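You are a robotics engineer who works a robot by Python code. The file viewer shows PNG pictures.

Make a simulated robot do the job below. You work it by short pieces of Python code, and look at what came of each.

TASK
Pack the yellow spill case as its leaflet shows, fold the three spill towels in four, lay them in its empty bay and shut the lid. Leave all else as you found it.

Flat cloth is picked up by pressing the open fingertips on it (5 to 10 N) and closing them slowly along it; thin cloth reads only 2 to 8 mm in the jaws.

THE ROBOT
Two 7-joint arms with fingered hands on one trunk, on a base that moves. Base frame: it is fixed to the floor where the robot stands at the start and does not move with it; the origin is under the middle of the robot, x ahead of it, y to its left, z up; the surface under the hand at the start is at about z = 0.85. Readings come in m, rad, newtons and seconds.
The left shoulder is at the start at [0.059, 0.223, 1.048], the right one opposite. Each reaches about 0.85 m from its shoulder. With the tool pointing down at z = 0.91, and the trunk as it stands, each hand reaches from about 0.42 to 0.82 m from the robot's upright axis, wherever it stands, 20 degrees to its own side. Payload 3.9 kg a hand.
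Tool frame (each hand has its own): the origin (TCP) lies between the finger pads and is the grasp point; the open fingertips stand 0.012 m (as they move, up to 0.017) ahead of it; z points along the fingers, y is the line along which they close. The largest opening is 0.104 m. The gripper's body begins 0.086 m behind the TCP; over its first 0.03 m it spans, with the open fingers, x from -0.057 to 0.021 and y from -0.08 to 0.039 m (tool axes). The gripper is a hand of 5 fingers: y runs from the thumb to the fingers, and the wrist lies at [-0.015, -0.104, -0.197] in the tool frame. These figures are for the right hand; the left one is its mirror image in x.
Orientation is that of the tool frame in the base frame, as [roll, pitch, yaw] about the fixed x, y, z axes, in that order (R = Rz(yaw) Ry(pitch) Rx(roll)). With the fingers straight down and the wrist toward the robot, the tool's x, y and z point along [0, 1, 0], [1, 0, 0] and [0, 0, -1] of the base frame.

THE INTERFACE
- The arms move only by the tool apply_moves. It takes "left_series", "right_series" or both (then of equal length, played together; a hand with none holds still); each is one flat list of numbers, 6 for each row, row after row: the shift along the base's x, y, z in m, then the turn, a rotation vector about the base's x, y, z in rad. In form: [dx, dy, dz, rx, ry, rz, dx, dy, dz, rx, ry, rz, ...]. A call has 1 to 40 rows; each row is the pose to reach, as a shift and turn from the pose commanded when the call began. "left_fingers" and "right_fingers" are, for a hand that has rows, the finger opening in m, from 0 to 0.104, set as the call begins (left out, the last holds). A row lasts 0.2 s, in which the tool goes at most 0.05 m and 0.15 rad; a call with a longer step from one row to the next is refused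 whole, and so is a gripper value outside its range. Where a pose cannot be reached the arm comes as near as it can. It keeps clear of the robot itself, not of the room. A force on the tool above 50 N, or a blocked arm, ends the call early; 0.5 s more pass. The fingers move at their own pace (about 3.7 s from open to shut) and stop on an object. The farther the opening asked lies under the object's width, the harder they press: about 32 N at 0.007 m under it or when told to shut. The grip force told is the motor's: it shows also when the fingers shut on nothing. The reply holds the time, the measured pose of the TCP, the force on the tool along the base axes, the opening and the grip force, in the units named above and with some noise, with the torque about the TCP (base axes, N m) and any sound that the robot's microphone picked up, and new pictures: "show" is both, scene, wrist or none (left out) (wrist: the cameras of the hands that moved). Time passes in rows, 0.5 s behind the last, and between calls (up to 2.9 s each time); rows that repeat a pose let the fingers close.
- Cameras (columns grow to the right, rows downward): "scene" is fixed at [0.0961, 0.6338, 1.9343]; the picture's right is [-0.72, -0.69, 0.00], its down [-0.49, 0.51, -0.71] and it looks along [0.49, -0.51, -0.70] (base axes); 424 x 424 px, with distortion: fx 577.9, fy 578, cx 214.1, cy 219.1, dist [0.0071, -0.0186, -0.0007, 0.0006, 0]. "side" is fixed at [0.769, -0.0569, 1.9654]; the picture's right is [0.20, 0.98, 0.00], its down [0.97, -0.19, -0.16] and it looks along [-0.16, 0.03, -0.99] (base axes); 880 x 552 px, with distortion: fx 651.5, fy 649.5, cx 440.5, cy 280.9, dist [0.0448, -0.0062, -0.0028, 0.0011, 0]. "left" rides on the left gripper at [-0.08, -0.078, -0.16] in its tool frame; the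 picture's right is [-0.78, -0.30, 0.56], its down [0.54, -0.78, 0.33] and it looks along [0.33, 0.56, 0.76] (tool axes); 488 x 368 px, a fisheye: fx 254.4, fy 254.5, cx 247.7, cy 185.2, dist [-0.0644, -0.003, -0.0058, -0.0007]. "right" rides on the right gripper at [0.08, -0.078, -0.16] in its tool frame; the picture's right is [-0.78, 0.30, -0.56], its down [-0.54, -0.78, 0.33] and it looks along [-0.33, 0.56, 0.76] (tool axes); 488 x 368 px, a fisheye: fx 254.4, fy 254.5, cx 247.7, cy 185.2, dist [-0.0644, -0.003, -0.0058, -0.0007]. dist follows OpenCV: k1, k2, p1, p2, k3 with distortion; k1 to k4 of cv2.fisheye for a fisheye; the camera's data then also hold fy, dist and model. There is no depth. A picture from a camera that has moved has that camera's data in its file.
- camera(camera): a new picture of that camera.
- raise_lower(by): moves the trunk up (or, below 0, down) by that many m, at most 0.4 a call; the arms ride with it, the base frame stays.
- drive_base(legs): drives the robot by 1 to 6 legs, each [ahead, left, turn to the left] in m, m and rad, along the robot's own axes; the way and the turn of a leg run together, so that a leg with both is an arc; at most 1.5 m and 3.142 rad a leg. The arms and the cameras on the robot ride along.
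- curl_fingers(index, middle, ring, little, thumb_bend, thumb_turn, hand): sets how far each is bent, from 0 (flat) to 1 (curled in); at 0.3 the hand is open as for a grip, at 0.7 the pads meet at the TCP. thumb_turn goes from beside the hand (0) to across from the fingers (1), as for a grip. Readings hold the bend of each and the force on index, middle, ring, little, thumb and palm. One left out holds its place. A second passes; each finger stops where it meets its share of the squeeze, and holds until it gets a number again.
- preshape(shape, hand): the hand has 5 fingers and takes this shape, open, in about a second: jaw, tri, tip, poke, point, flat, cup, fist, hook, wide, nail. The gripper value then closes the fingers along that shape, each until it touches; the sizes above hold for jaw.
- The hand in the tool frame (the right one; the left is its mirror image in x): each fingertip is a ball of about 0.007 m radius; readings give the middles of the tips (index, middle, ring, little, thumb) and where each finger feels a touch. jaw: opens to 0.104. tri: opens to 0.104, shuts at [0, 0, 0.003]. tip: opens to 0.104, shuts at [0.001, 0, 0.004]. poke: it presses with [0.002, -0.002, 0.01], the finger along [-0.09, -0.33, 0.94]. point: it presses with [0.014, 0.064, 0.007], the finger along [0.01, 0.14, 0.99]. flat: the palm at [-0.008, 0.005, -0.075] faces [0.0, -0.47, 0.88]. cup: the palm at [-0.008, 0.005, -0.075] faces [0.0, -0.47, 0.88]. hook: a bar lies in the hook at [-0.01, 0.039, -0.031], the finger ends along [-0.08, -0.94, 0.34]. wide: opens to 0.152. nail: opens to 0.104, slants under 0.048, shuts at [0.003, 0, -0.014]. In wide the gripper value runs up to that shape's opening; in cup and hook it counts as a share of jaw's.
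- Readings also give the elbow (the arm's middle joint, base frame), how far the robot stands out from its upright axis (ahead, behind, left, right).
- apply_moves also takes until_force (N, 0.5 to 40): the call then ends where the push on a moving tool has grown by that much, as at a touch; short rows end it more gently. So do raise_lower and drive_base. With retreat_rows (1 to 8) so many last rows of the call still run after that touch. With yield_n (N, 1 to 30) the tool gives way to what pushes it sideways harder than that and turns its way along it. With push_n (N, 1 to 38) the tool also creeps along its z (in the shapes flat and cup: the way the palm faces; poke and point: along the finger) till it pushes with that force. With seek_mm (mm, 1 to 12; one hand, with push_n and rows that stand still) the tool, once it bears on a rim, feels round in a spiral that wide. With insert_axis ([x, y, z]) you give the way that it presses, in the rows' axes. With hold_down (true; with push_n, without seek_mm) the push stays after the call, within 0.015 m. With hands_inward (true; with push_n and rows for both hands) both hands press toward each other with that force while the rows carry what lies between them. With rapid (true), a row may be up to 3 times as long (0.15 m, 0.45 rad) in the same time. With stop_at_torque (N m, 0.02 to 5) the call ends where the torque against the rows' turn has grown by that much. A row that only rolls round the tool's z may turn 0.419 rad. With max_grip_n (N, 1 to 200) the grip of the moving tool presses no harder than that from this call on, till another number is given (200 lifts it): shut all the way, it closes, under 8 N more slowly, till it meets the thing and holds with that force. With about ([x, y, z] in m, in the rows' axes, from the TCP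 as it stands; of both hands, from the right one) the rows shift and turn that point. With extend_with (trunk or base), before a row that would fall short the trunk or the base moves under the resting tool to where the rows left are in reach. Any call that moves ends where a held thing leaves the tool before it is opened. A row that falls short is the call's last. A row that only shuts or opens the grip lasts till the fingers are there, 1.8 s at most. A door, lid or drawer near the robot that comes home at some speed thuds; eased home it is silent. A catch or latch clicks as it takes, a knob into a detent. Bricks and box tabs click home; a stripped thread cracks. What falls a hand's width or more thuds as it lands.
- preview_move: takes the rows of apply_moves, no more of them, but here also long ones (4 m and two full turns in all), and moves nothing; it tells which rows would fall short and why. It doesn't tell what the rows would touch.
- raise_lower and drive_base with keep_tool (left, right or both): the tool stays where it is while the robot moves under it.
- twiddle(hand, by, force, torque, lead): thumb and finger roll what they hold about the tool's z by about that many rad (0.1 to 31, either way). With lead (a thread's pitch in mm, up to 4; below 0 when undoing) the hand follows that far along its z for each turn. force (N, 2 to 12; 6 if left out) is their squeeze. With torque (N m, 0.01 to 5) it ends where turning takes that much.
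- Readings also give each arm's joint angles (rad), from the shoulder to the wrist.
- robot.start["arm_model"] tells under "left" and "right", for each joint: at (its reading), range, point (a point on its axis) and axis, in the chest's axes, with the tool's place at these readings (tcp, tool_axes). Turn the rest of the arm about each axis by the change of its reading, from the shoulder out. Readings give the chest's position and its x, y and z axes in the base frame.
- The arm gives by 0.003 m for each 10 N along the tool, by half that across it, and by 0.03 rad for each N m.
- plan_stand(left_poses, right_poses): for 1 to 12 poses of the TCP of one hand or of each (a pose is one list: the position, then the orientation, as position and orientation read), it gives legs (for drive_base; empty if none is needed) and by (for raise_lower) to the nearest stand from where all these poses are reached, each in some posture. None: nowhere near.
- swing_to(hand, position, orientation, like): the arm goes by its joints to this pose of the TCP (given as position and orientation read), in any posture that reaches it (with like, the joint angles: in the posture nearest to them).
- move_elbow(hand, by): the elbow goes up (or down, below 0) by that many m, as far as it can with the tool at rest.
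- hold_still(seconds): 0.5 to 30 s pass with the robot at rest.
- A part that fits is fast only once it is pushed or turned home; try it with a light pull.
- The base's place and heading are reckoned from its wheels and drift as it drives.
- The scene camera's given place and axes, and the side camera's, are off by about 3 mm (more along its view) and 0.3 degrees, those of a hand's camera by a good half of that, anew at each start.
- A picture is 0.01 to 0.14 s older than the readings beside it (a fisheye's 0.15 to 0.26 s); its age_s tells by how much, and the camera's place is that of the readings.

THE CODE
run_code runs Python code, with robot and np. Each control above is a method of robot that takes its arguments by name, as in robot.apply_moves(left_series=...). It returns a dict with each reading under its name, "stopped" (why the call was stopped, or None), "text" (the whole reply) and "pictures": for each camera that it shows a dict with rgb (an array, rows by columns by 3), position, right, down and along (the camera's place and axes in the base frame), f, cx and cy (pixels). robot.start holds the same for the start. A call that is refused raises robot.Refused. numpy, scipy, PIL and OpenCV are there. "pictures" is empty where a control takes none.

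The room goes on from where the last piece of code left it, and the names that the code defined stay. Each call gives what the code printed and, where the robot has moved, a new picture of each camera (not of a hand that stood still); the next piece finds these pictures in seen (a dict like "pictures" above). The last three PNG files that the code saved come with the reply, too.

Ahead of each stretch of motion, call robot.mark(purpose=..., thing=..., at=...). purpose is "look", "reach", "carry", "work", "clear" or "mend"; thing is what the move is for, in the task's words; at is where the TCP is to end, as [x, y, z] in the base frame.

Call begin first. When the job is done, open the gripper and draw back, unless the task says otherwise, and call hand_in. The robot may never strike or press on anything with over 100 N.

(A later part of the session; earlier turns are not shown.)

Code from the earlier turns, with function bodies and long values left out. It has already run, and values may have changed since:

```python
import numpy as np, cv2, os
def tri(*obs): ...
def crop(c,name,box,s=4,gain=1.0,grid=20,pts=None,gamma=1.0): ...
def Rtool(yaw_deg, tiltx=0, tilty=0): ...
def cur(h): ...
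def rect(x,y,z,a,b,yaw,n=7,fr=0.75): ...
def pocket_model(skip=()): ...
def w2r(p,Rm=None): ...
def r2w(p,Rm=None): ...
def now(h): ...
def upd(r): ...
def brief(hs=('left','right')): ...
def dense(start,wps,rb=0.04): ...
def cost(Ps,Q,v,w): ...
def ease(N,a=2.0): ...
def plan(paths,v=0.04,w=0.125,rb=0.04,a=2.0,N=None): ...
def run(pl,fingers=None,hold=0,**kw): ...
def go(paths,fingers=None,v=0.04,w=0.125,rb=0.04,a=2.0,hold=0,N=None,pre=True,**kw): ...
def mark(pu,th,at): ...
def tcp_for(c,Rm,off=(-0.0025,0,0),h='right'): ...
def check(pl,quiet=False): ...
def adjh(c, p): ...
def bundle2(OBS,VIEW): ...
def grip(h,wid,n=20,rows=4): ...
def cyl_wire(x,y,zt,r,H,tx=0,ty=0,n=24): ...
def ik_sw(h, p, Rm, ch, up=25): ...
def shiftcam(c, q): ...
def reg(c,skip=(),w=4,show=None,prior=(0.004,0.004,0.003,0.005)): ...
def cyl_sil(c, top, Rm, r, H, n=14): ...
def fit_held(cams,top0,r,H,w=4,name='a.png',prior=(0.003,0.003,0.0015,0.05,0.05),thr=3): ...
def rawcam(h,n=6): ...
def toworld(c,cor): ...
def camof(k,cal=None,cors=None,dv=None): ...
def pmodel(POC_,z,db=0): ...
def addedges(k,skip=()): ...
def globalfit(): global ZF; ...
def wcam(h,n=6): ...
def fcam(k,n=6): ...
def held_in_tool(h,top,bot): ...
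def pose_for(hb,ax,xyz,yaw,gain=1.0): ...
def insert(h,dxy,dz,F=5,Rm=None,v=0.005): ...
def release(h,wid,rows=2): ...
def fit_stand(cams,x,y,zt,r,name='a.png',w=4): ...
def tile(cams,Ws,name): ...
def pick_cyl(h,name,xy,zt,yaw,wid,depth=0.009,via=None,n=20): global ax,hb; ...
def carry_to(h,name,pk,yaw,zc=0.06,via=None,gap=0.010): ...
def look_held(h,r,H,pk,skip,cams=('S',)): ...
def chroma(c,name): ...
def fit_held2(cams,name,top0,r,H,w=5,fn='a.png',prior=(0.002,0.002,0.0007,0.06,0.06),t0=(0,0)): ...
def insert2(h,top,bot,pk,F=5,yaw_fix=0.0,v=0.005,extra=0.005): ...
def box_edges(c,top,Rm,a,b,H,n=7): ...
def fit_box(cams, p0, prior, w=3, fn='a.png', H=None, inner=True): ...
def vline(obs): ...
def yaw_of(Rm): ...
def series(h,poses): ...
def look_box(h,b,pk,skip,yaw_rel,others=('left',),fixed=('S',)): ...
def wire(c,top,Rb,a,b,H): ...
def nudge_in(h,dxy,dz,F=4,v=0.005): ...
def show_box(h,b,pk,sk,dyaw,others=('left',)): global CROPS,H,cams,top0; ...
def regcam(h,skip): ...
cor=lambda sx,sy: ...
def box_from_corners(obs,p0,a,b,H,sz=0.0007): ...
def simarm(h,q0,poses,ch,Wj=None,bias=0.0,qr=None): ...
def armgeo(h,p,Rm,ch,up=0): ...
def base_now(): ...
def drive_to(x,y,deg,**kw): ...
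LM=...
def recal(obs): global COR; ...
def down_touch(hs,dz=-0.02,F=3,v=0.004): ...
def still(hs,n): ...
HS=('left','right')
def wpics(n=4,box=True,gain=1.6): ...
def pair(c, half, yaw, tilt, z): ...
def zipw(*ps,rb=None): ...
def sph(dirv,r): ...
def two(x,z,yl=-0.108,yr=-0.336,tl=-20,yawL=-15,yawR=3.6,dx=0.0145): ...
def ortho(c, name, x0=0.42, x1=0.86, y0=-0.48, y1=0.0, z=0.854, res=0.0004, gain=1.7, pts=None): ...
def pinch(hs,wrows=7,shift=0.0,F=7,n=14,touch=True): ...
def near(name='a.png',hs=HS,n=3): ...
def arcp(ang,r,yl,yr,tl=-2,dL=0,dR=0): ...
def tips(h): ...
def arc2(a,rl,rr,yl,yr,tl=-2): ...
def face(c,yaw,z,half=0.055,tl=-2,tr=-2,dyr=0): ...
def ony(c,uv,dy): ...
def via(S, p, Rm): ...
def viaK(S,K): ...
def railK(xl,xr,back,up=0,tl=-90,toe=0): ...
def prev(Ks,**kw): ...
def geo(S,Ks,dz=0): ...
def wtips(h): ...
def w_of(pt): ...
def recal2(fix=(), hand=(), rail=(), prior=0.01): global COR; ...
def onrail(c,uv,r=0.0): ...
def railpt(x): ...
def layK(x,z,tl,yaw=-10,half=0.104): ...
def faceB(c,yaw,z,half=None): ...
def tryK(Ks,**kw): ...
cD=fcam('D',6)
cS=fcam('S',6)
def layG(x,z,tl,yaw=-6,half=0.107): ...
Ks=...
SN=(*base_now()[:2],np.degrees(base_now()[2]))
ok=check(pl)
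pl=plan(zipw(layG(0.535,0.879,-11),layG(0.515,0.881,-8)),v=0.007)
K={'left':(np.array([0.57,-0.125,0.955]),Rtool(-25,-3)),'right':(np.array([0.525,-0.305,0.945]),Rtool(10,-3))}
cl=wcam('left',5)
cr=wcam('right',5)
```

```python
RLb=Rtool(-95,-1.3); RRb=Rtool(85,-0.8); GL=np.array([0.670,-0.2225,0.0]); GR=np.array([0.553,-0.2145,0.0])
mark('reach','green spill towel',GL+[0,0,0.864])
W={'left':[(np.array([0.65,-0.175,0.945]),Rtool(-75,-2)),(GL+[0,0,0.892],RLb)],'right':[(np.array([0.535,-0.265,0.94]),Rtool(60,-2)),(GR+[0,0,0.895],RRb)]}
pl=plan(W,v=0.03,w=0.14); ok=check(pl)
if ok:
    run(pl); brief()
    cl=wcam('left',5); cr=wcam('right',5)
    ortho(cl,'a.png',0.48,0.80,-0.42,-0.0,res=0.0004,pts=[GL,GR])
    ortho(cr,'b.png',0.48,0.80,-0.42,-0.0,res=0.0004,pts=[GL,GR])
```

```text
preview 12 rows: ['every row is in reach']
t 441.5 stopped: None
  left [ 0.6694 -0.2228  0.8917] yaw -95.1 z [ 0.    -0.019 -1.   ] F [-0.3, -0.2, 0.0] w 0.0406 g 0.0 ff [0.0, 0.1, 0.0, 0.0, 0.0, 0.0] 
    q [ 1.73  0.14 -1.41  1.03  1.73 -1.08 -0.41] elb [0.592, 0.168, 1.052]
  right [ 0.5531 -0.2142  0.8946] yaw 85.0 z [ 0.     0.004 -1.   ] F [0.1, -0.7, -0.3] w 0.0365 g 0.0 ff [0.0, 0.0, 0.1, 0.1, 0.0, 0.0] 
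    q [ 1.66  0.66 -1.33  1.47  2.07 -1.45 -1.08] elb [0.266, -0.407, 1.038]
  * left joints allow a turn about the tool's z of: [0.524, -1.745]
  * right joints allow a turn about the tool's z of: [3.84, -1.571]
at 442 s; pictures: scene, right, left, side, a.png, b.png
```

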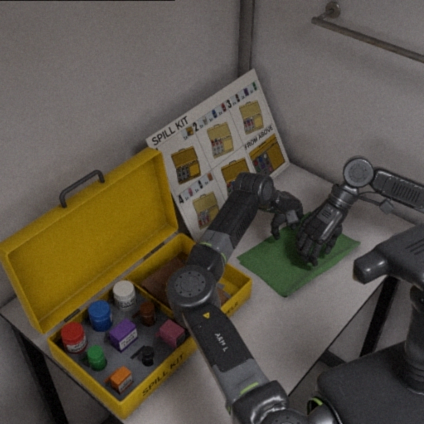

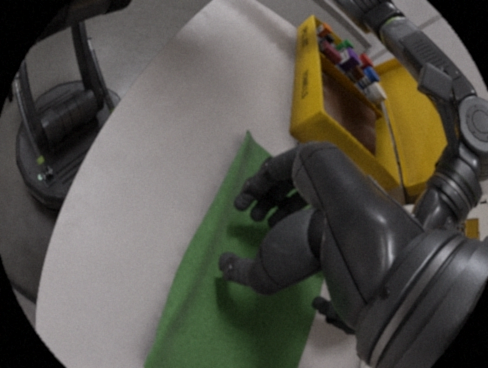

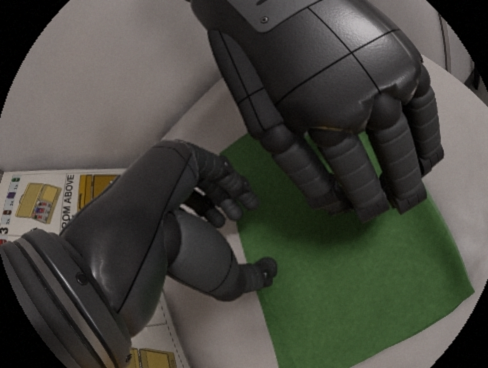

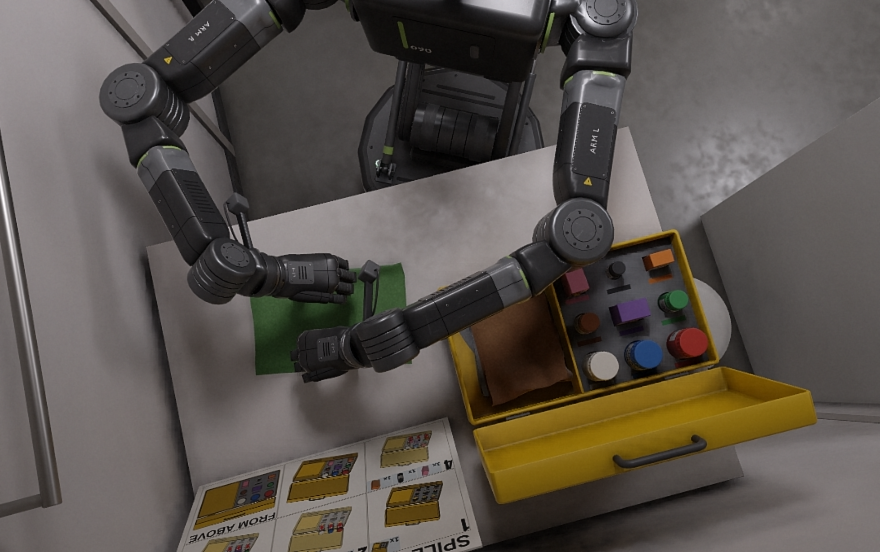

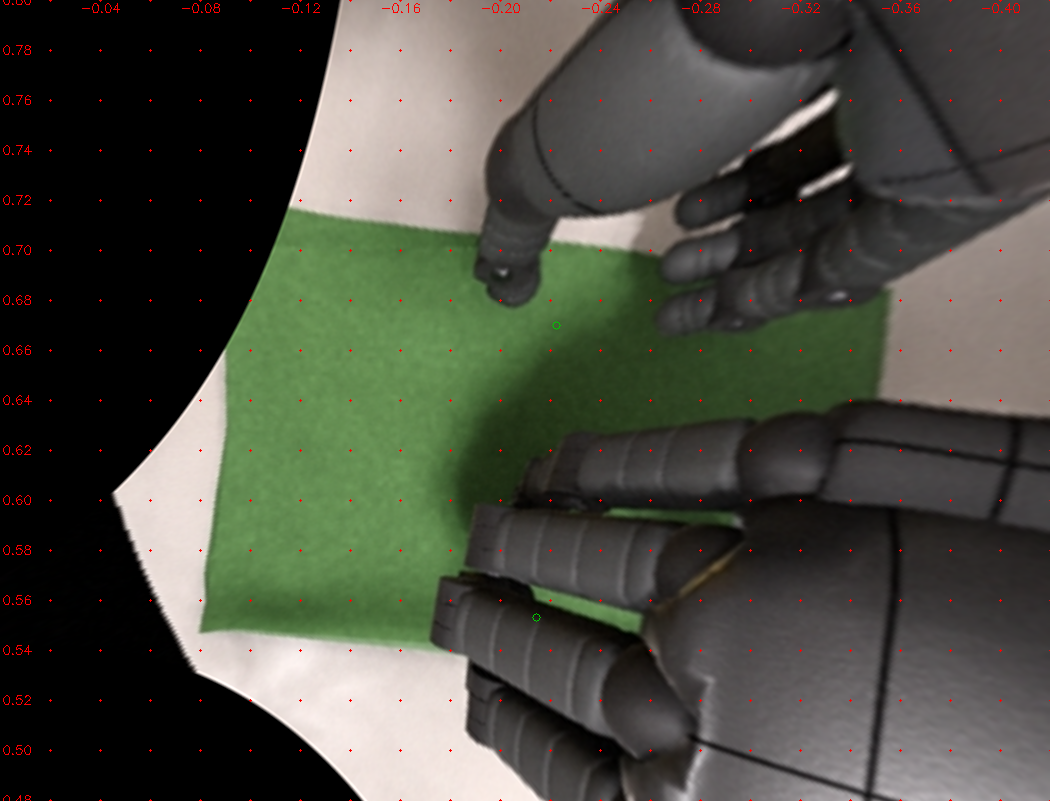

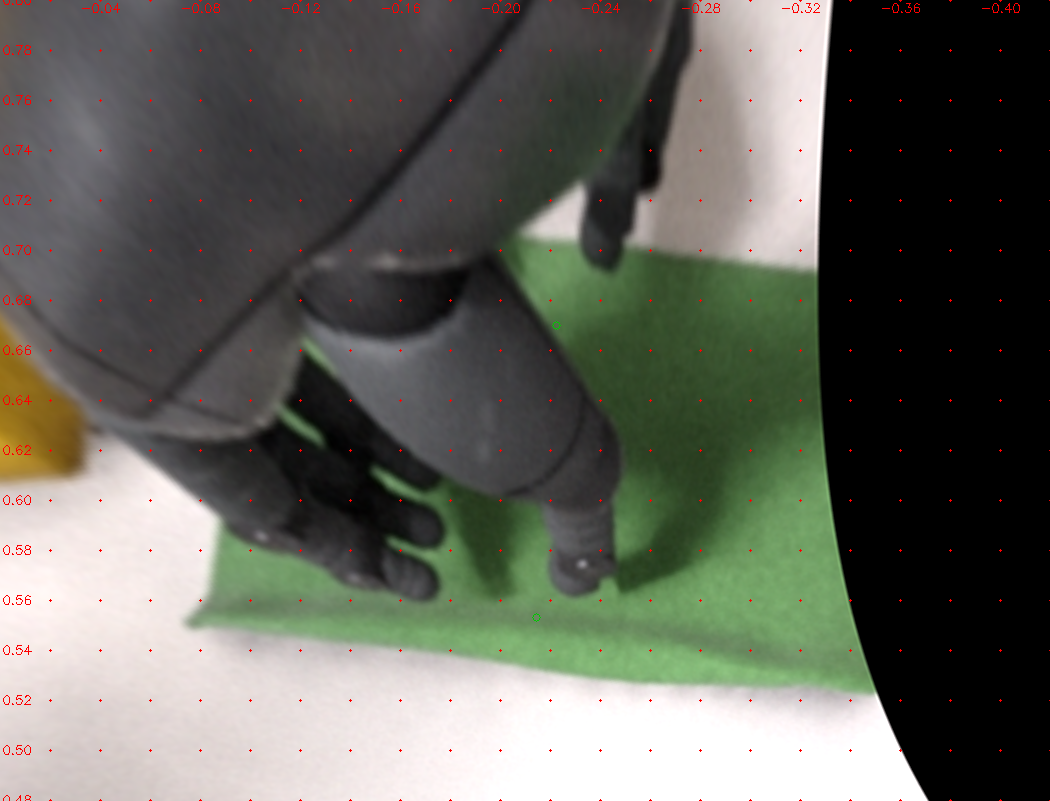

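```python
mark('work','green spill towel',GL+[0,0,0.864])
go({'left':[(GL+[0,0,0.876],RLb)],'right':[(GR+[0,0,0.876],RRb)]},v=0.012,pre=False)
pinch(HS,wrows=8,F=7,n=14)
pL,RL=now('left'); pR,RR=now('right'); m=(pL+pR)/2; dv=pL-pR; yb=np.degrees(np.arctan2(dv[1],dv[0])); hb=np.linalg.norm(dv[:2])/2; print(m,yb,hb)
go(zipw(faceB(m[:2]+[0,0.001],yb,0.935)),v=0.014,pre=False); brief()
cl=wcam('left',5); cr=wcam('right',5)
crop(cl,'a.png',(100,60,488,368),2.6,1.8,0)
crop(cr,'b.png',(60,80,400,368),2.8,1.8,0)
cS=fcam('S',5); crop(cS,'c.png',(220,180,370,320),6,1.7,0)
```

```text
t 444.4 stopped: stopped in row 5 (right hand): the force on the tool changed by as much as was asked; the commanded pose now lies on the row's line, as far along as the tool got
  left [ 0.6703 -0.2217  0.863 ] yaw -95.1 z [ 0.    -0.019 -1.   ] F [-0.5, -0.5, 1.2] w 0.0406 g 0.2 ff [0.1, 0.0, 0.0, 0.0, 0.0, 0.1] 
    q [ 1.69  0.15 -1.45  1.04  1.72 -1.02 -0.42] elb [0.593, 0.171, 1.039]
  right [ 0.5534 -0.2146  0.8636] yaw 84.8 z [-0.002  0.018 -1.   ] F [0.1, -0.2, 2.1] w 0.036 g 0.1 ff [0.1, 0.0, 0.0, 0.1, 0.1, 0.0] 
    q [ 1.6   0.67 -1.33  1.47  2.04 -1.42 -1.12] elb [0.263, -0.407, 1.02]
  * left joints allow a turn about the tool's z of: [0.524, -1.745]
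  * right joints allow a turn about the tool's z of: [3.84, -1.571]
  * stopped in row 5 (right hand): the force on the tool changed by as much as was asked; the commanded pose now lies on the row's line, as far along as the tool got
t 449.7 stopped: None
  left [ 0.6686 -0.2226  0.8632] yaw -95.0 z [-0.004 -0.026 -1.   ] F [-2.9, 0.2, 6.8] w 0.0 g 13.8 ff [0.0, 0.0, 0.0, 0.0, 0.1, 0.1] 
    q [ 1.68  0.14 -1.44  1.03  1.73 -1.02 -0.42] elb [0.593, 0.17, 1.038]
  right [ 0.5541 -0.2137  0.8638] yaw 85.0 z [ 0.007  0.022 -1.   ] F [1.0, -0.3, 7.7] w 0.0 g 14.6 ff [0.0, 0.0, 0.1, 0.0, 0.0, 0.0] 
    q [ 1.6   0.67 -1.32  1.47  2.04 -1.41 -1.13] elb [0.263, -0.407, 1.019]
  * left joints allow a turn about the tool's z of: [0.524, -1.745]
  * right joints allow a turn about the tool's z of: [3.84, -1.571]
[-0.0029  0.0018  0.0044  0.0109  0.0016  0.004   0.0025 -0.0122  0.0034]
[ 0.006   0.0038  0.004  -0.0111  0.0036  0.0051 -0.0009 -0.0118  0.0032]
[ 0.6114 -0.2181  0.8635] -4.437679241381618 0.057426910068364374
t 451.9 stopped: None
  left [ 0.6691 -0.2217  0.9317] yaw -95.0 z [ 0.001 -0.016 -1.   ] F [-2.0, -0.3, -0.1] w 0.0 g 13.9 ff [0.1, 0.0, 0.0, 0.0, 0.0, 0.0] 
    q [ 1.79  0.13 -1.38  1.01  1.75 -1.14 -0.39] elb [0.59, 0.166, 1.073]
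  right [ 0.5546 -0.2138  0.9314] yaw 84.9 z [-0.003  0.014 -1.   ] F [1.6, -0.5, -0.4] w 0.0 g 14.2 ff [0.0, 0.0, 0.0, 0.0, 0.0, 0.1] 
    q [ 1.71  0.65 -1.29  1.44  2.1  -1.52 -1.05] elb [0.272, -0.404, 1.052]
  * left joints allow a turn about the tool's z of: [0.524, -1.745]
  * right joints allow a turn about the tool's z of: [3.665, -1.571]
at 452 s; pictures: scene, right, left, side, a.png, b.png, c.png
```

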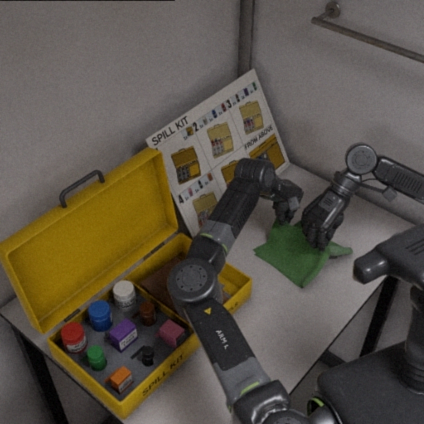

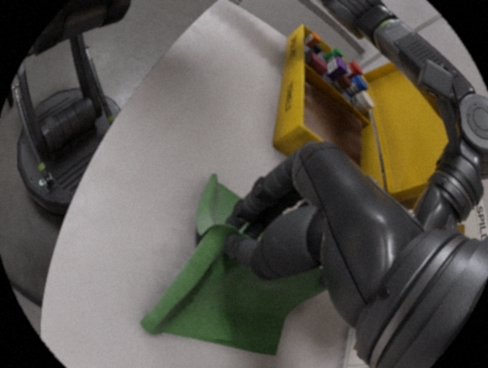

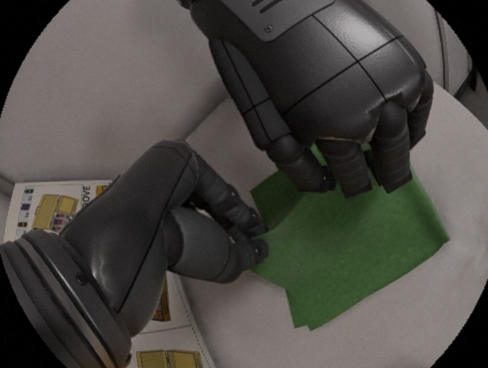

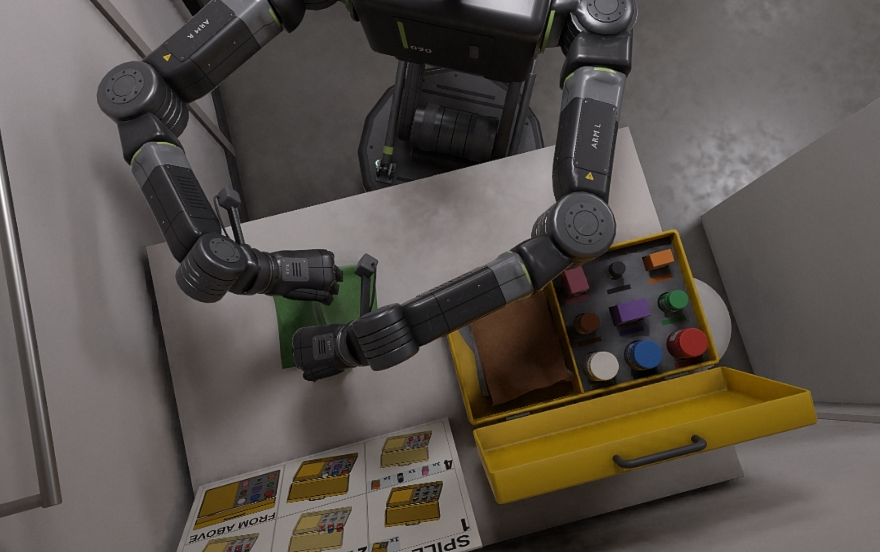

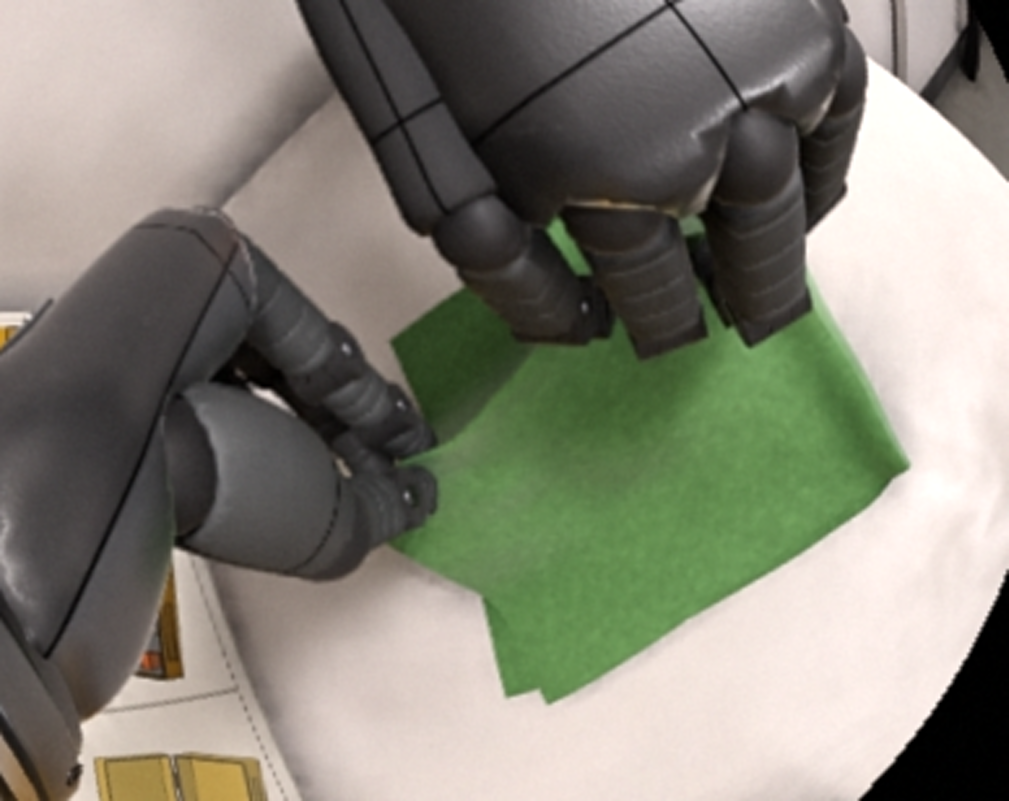

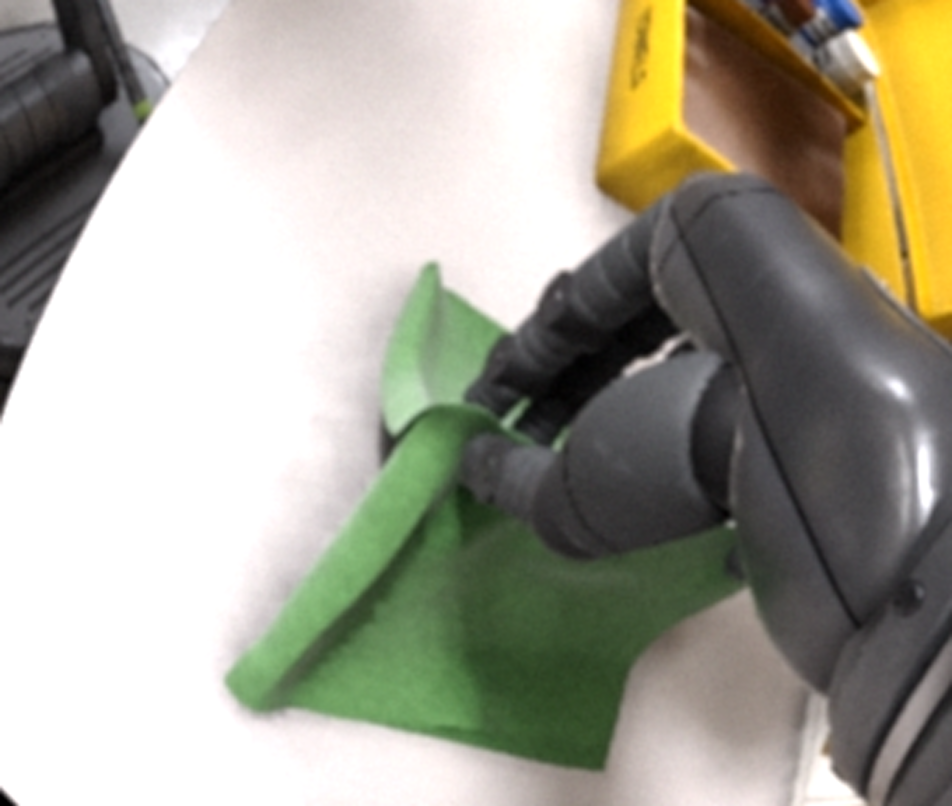

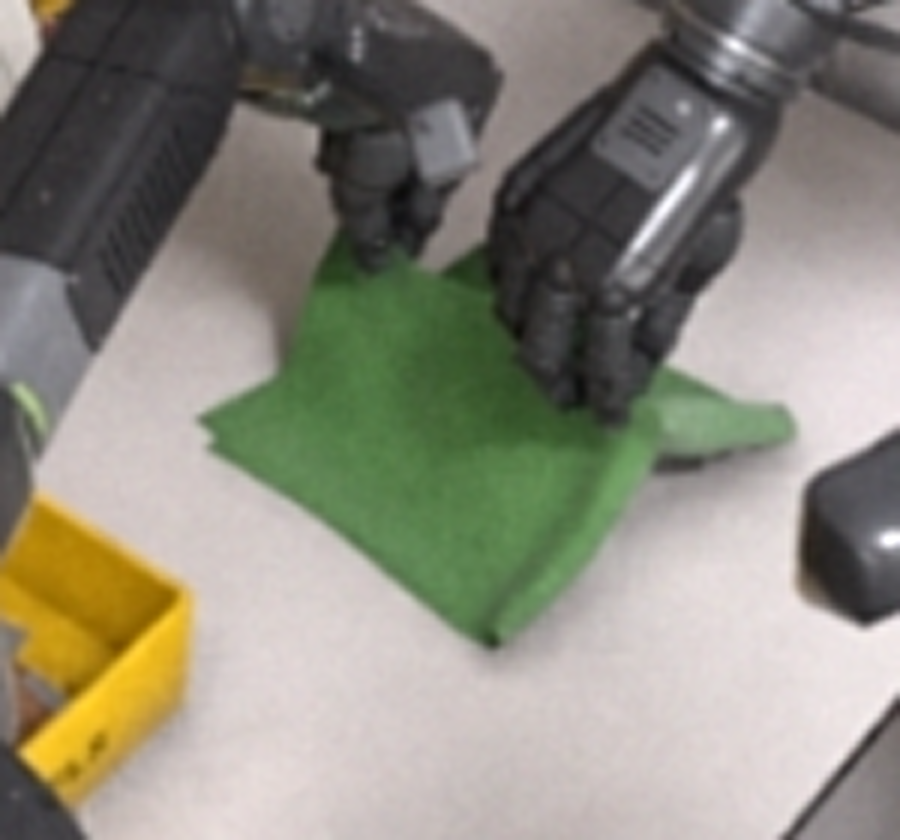

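```python
hb-=0.002
K=faceB((0.675,-0.175),0,1.025)
mark('carry','green spill towel',K['left'][0])
pl=plan(zipw(faceB((0.615,-0.213),-4,0.99),K),v=0.016); print(check(pl)); run(pl); brief()
cl=wcam('left',5); cr=wcam('right',5)
crop(cl,'a.png',(200,140,460,368),4,1.8,20)
crop(cr,'b.png',(90,160,350,368),4,1.8,20)
cS=fcam('S',5); crop(cS,'c.png',(200,140,350,290),6,1.7,10)
```

```text
preview 11 rows: ['every row is in reach']
True
t 455.1 stopped: None
  left [ 0.7304 -0.1743  1.0249] yaw -90.7 z [-0.004 -0.027 -1.   ] F [-0.4, -0.1, -0.3] w 0.0 g 13.8 ff [0.0, 0.0, 0.0, 0.0, 0.0, 0.0] 
    q [ 1.93  0.15 -1.31  0.78  1.83 -1.32 -0.51] elb [0.586, 0.174, 1.121]
  right [ 0.6206 -0.1745  1.025 ] yaw 89.2 z [ 0.002  0.009 -1.   ] F [-0.4, -0.7, -0.3] w 0.0 g 14.1 ff [0.0, 0.0, 0.1, 0.1, 0.0, 0.0] 
    q [ 1.9   0.31 -1.24  0.98  2.12 -1.72 -1.12] elb [0.349, -0.33, 1.109]
  * left joints allow a turn about the tool's z of: [0.175, -1.745]
  * right joints allow a turn about the tool's z of: [3.665, -0.349]
at 455 s; pictures: scene, right, left, side, a.png, b.png, c.png
```

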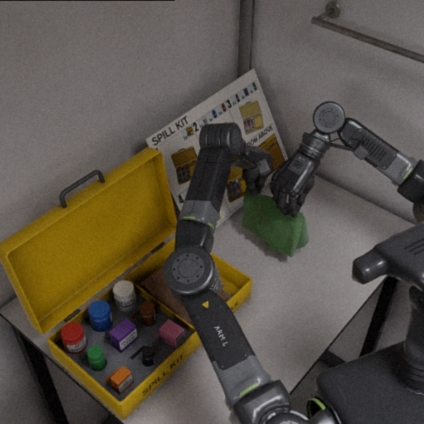

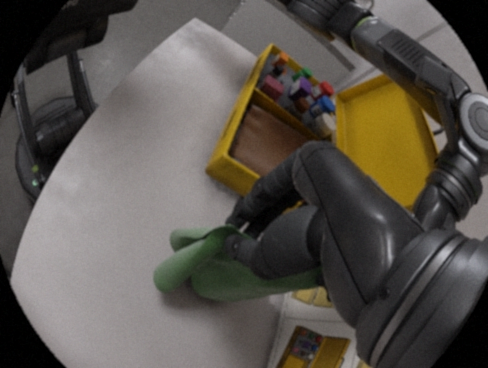

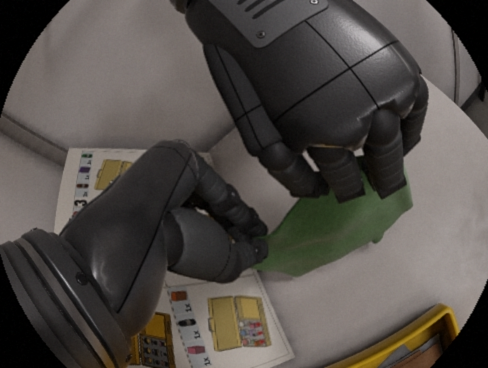

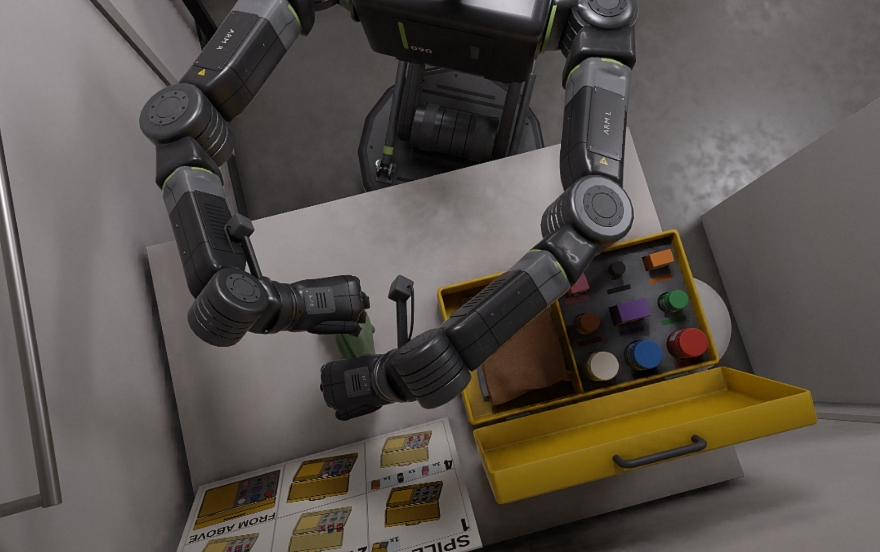

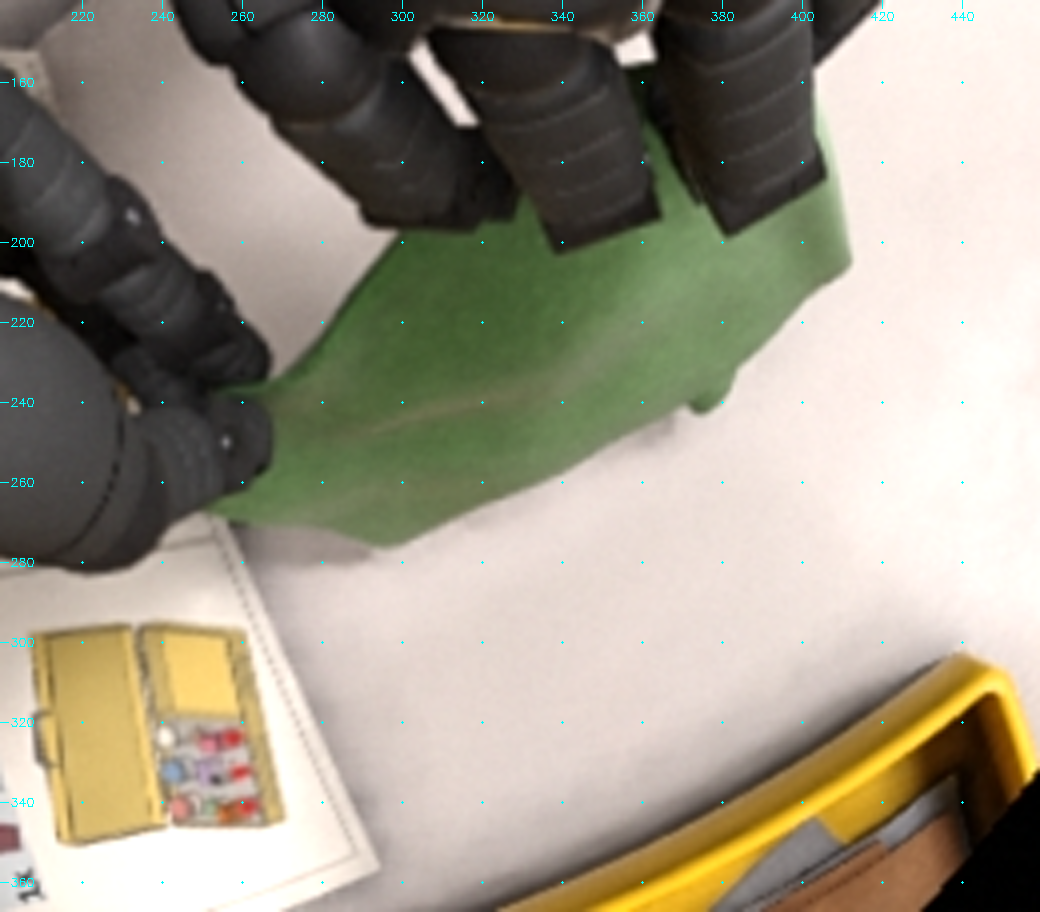

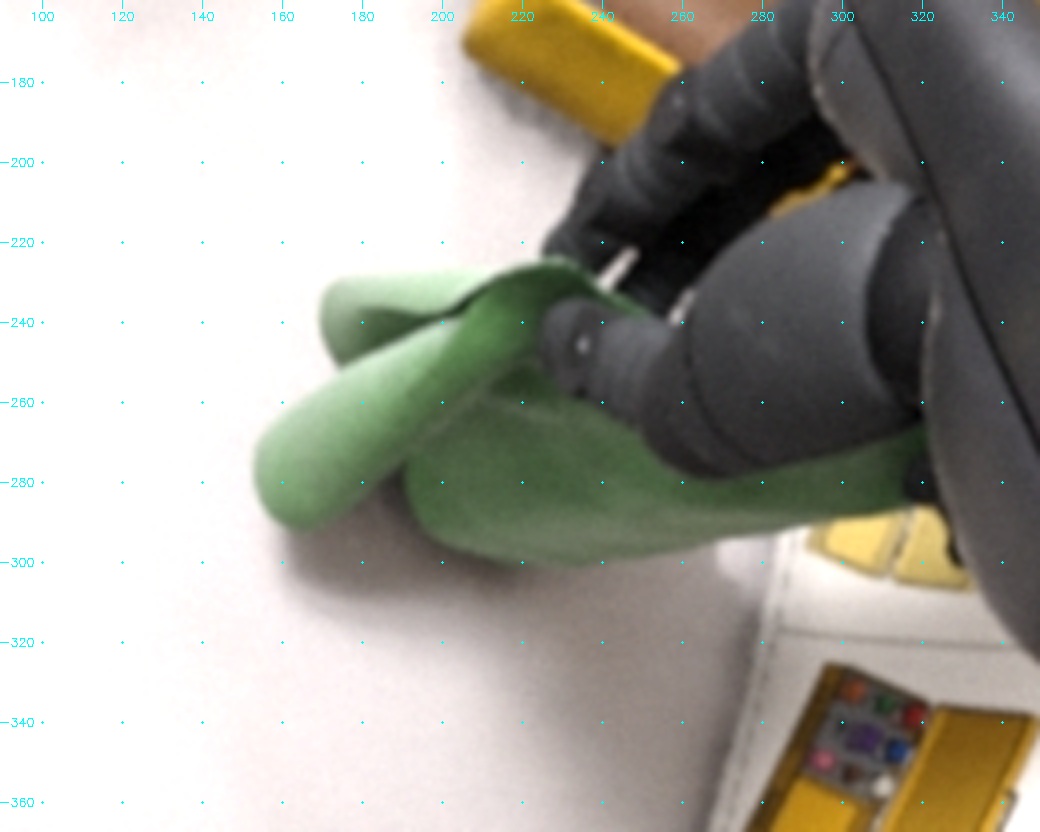

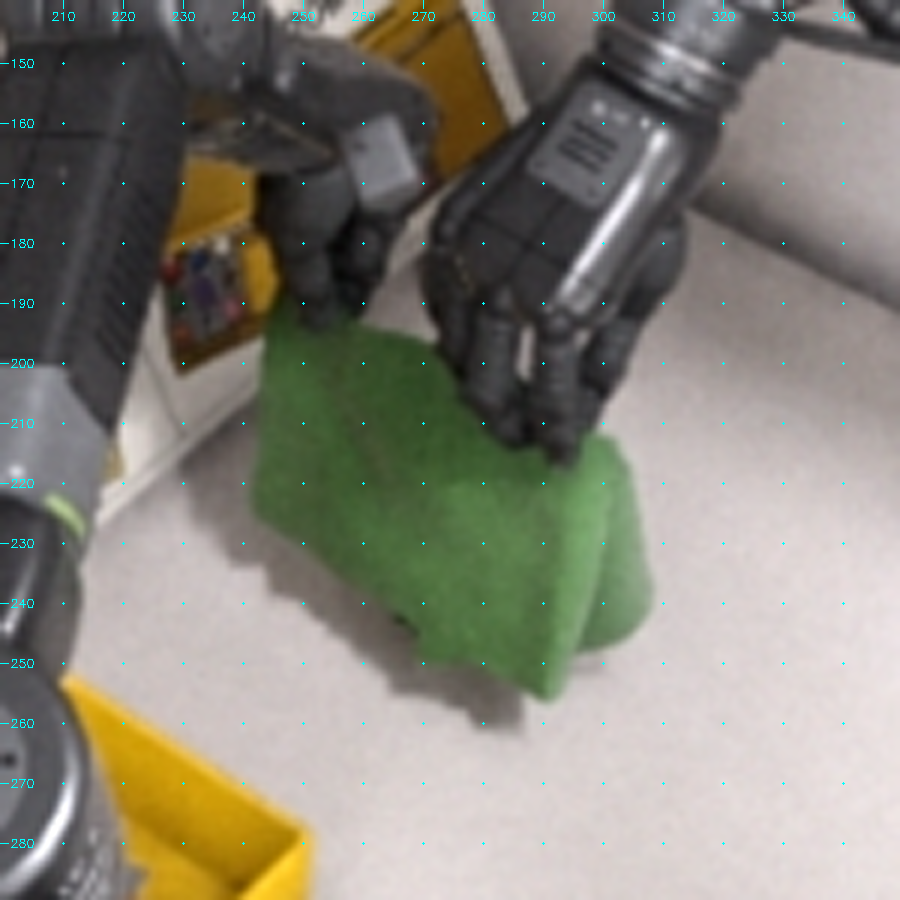

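```python
print('near-left',tri((cl,(411,206)),(cS,(291,256))))
print('far-left',tri((cl,(297,276)),(cS,(241.5,224.5))))
print('near-right',tri((cr,(160,288)),(cS,(306,244))))
print('bit',tri((cl,(376,243)),(cS,(270,249))))
cD=fcam('D',5)
crop(cD,'a.png',(300,290,400,400),8,2.4,10)
crop(cr,'b.png',(200,60,340,200),7,2.2,10)
crop(cS,'c.png',(130,240,260,340),7,2.4,10)
```

```text
near-left (array([ 0.5988, -0.1571,  0.8983]), [0.0011, 0.0011])
far-left (array([ 0.7574, -0.1574,  0.8948]), [0.0005, 0.0005])
near-right (array([ 0.6115, -0.2299,  0.8792]), [0.0055, 0.0055])
bit (array([ 0.6552, -0.1467,  0.8887]), [0.0015, 0.0015])
at 455 s; pictures: a.png, b.png, c.png
```

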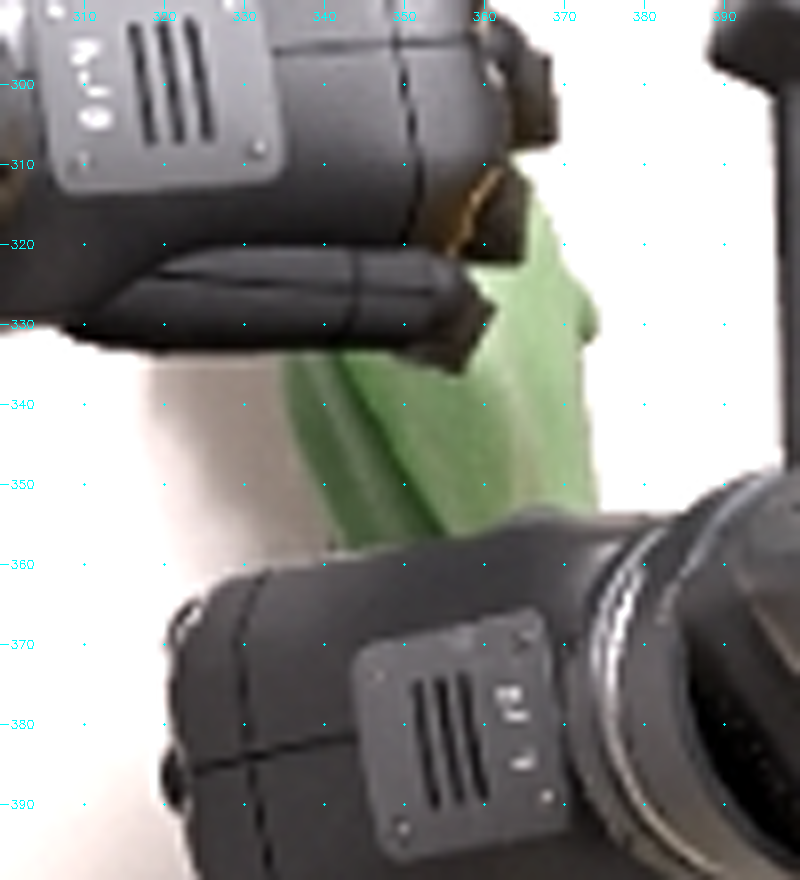

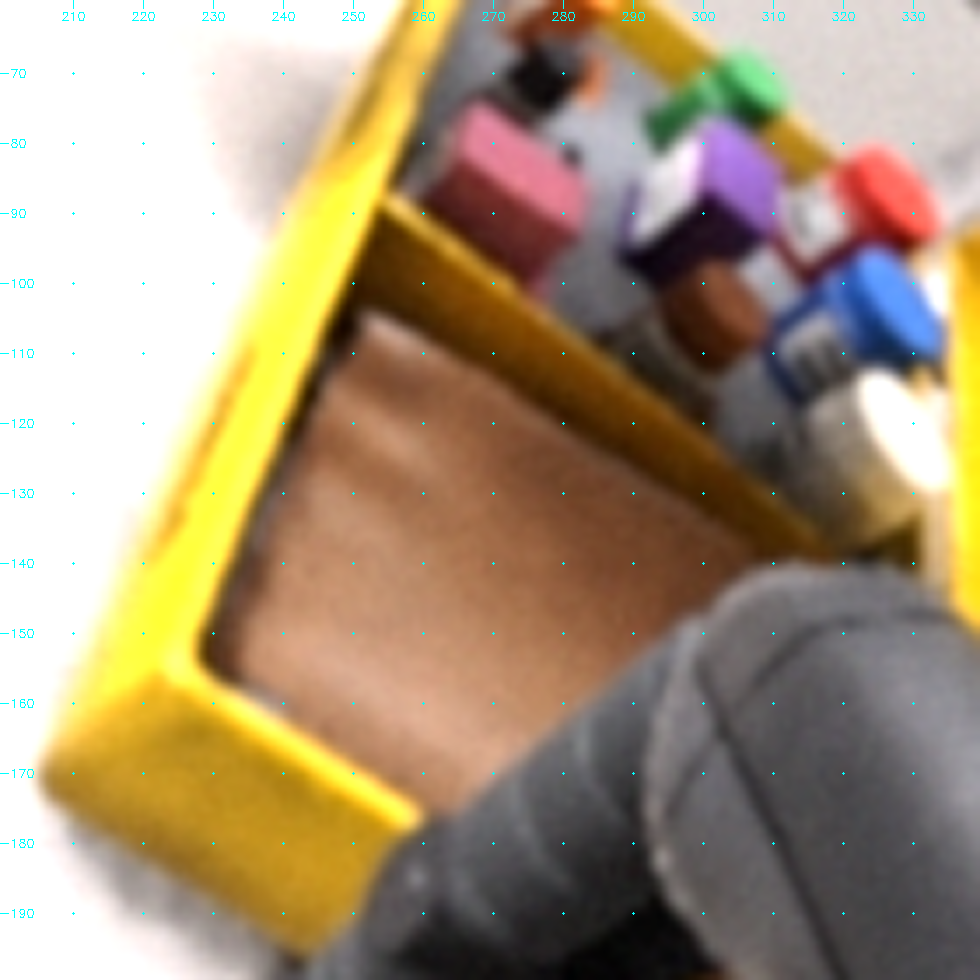

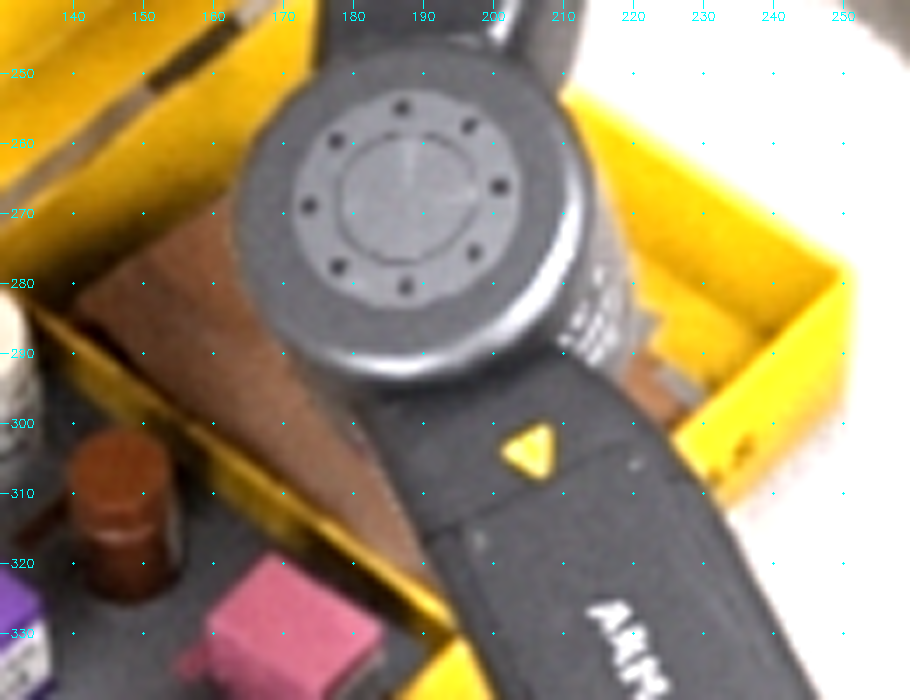

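```python
print('stack top',tri((cr,(251,103.5)),(cD,(540,281))))
Ks=[faceB((0.708,-0.118),2.5,0.995),faceB((0.716,-0.05),3.5,0.99),faceB((0.716,0.01),3.5,0.976),faceB((0.715,0.065),3.5,0.955),faceB((0.713,0.10),3.5,0.936),faceB((0.711,0.118),3.5,0.925)]
pl=plan(zipw(*Ks,rb=0.025),v=0.018); ok=check(pl)
if ok:
    mark('carry','green spill towel',Ks[-1]['left'][0])
    run(pl); brief()
    cl=wcam('left',5); cr=wcam('right',5)
    crop(cr,'b.png',(60,80,400,368),2.8,2.0,0)
    crop(cl,'c.png',(100,60,488,368),2.6,2.4,0)
    cD=fcam('D',5)
    ortho(cD,'a.png',0.56,0.90,-0.1,0.25,z=0.9,res=0.0004,gain=2.2)
```

```text
stack top (array([0.626 , 0.144 , 0.8817]), [0.0009, 0.0009])
preview 20 rows: ['every row is in reach']
t 460.4 stopped: None
  left [0.7648 0.1211 0.924 ] yaw -86.9 z [-0.001 -0.025 -1.   ] F [-0.3, -0.4, 0.0] w 0.0 g 13.9 ff [0.0, 0.0, 0.0, 0.1, 0.0, 0.0] 
    q [ 1.7   1.   -1.3   1.47  1.92 -1.27 -0.65] elb [0.57, 0.442, 1.049]
  right [0.6556 0.1146 0.9246] yaw 93.3 z [-0.006  0.015 -1.   ] F [0.0, -0.5, -0.4] w 0.0 g 14.8 ff [0.1, 0.0, 0.0, 0.0, 0.0, 0.0] 
    q [ 1.86 -0.25 -1.5   0.84  2.18 -1.3  -1.  ] elb [0.423, -0.164, 1.089]
  * left joints allow a turn about the tool's z of: [1.396, -1.745]
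  * right joints allow a turn about the tool's z of: [1.396, -0.175]
at 460 s; pictures: scene, right, left, side, b.png, c.png, a.png
```

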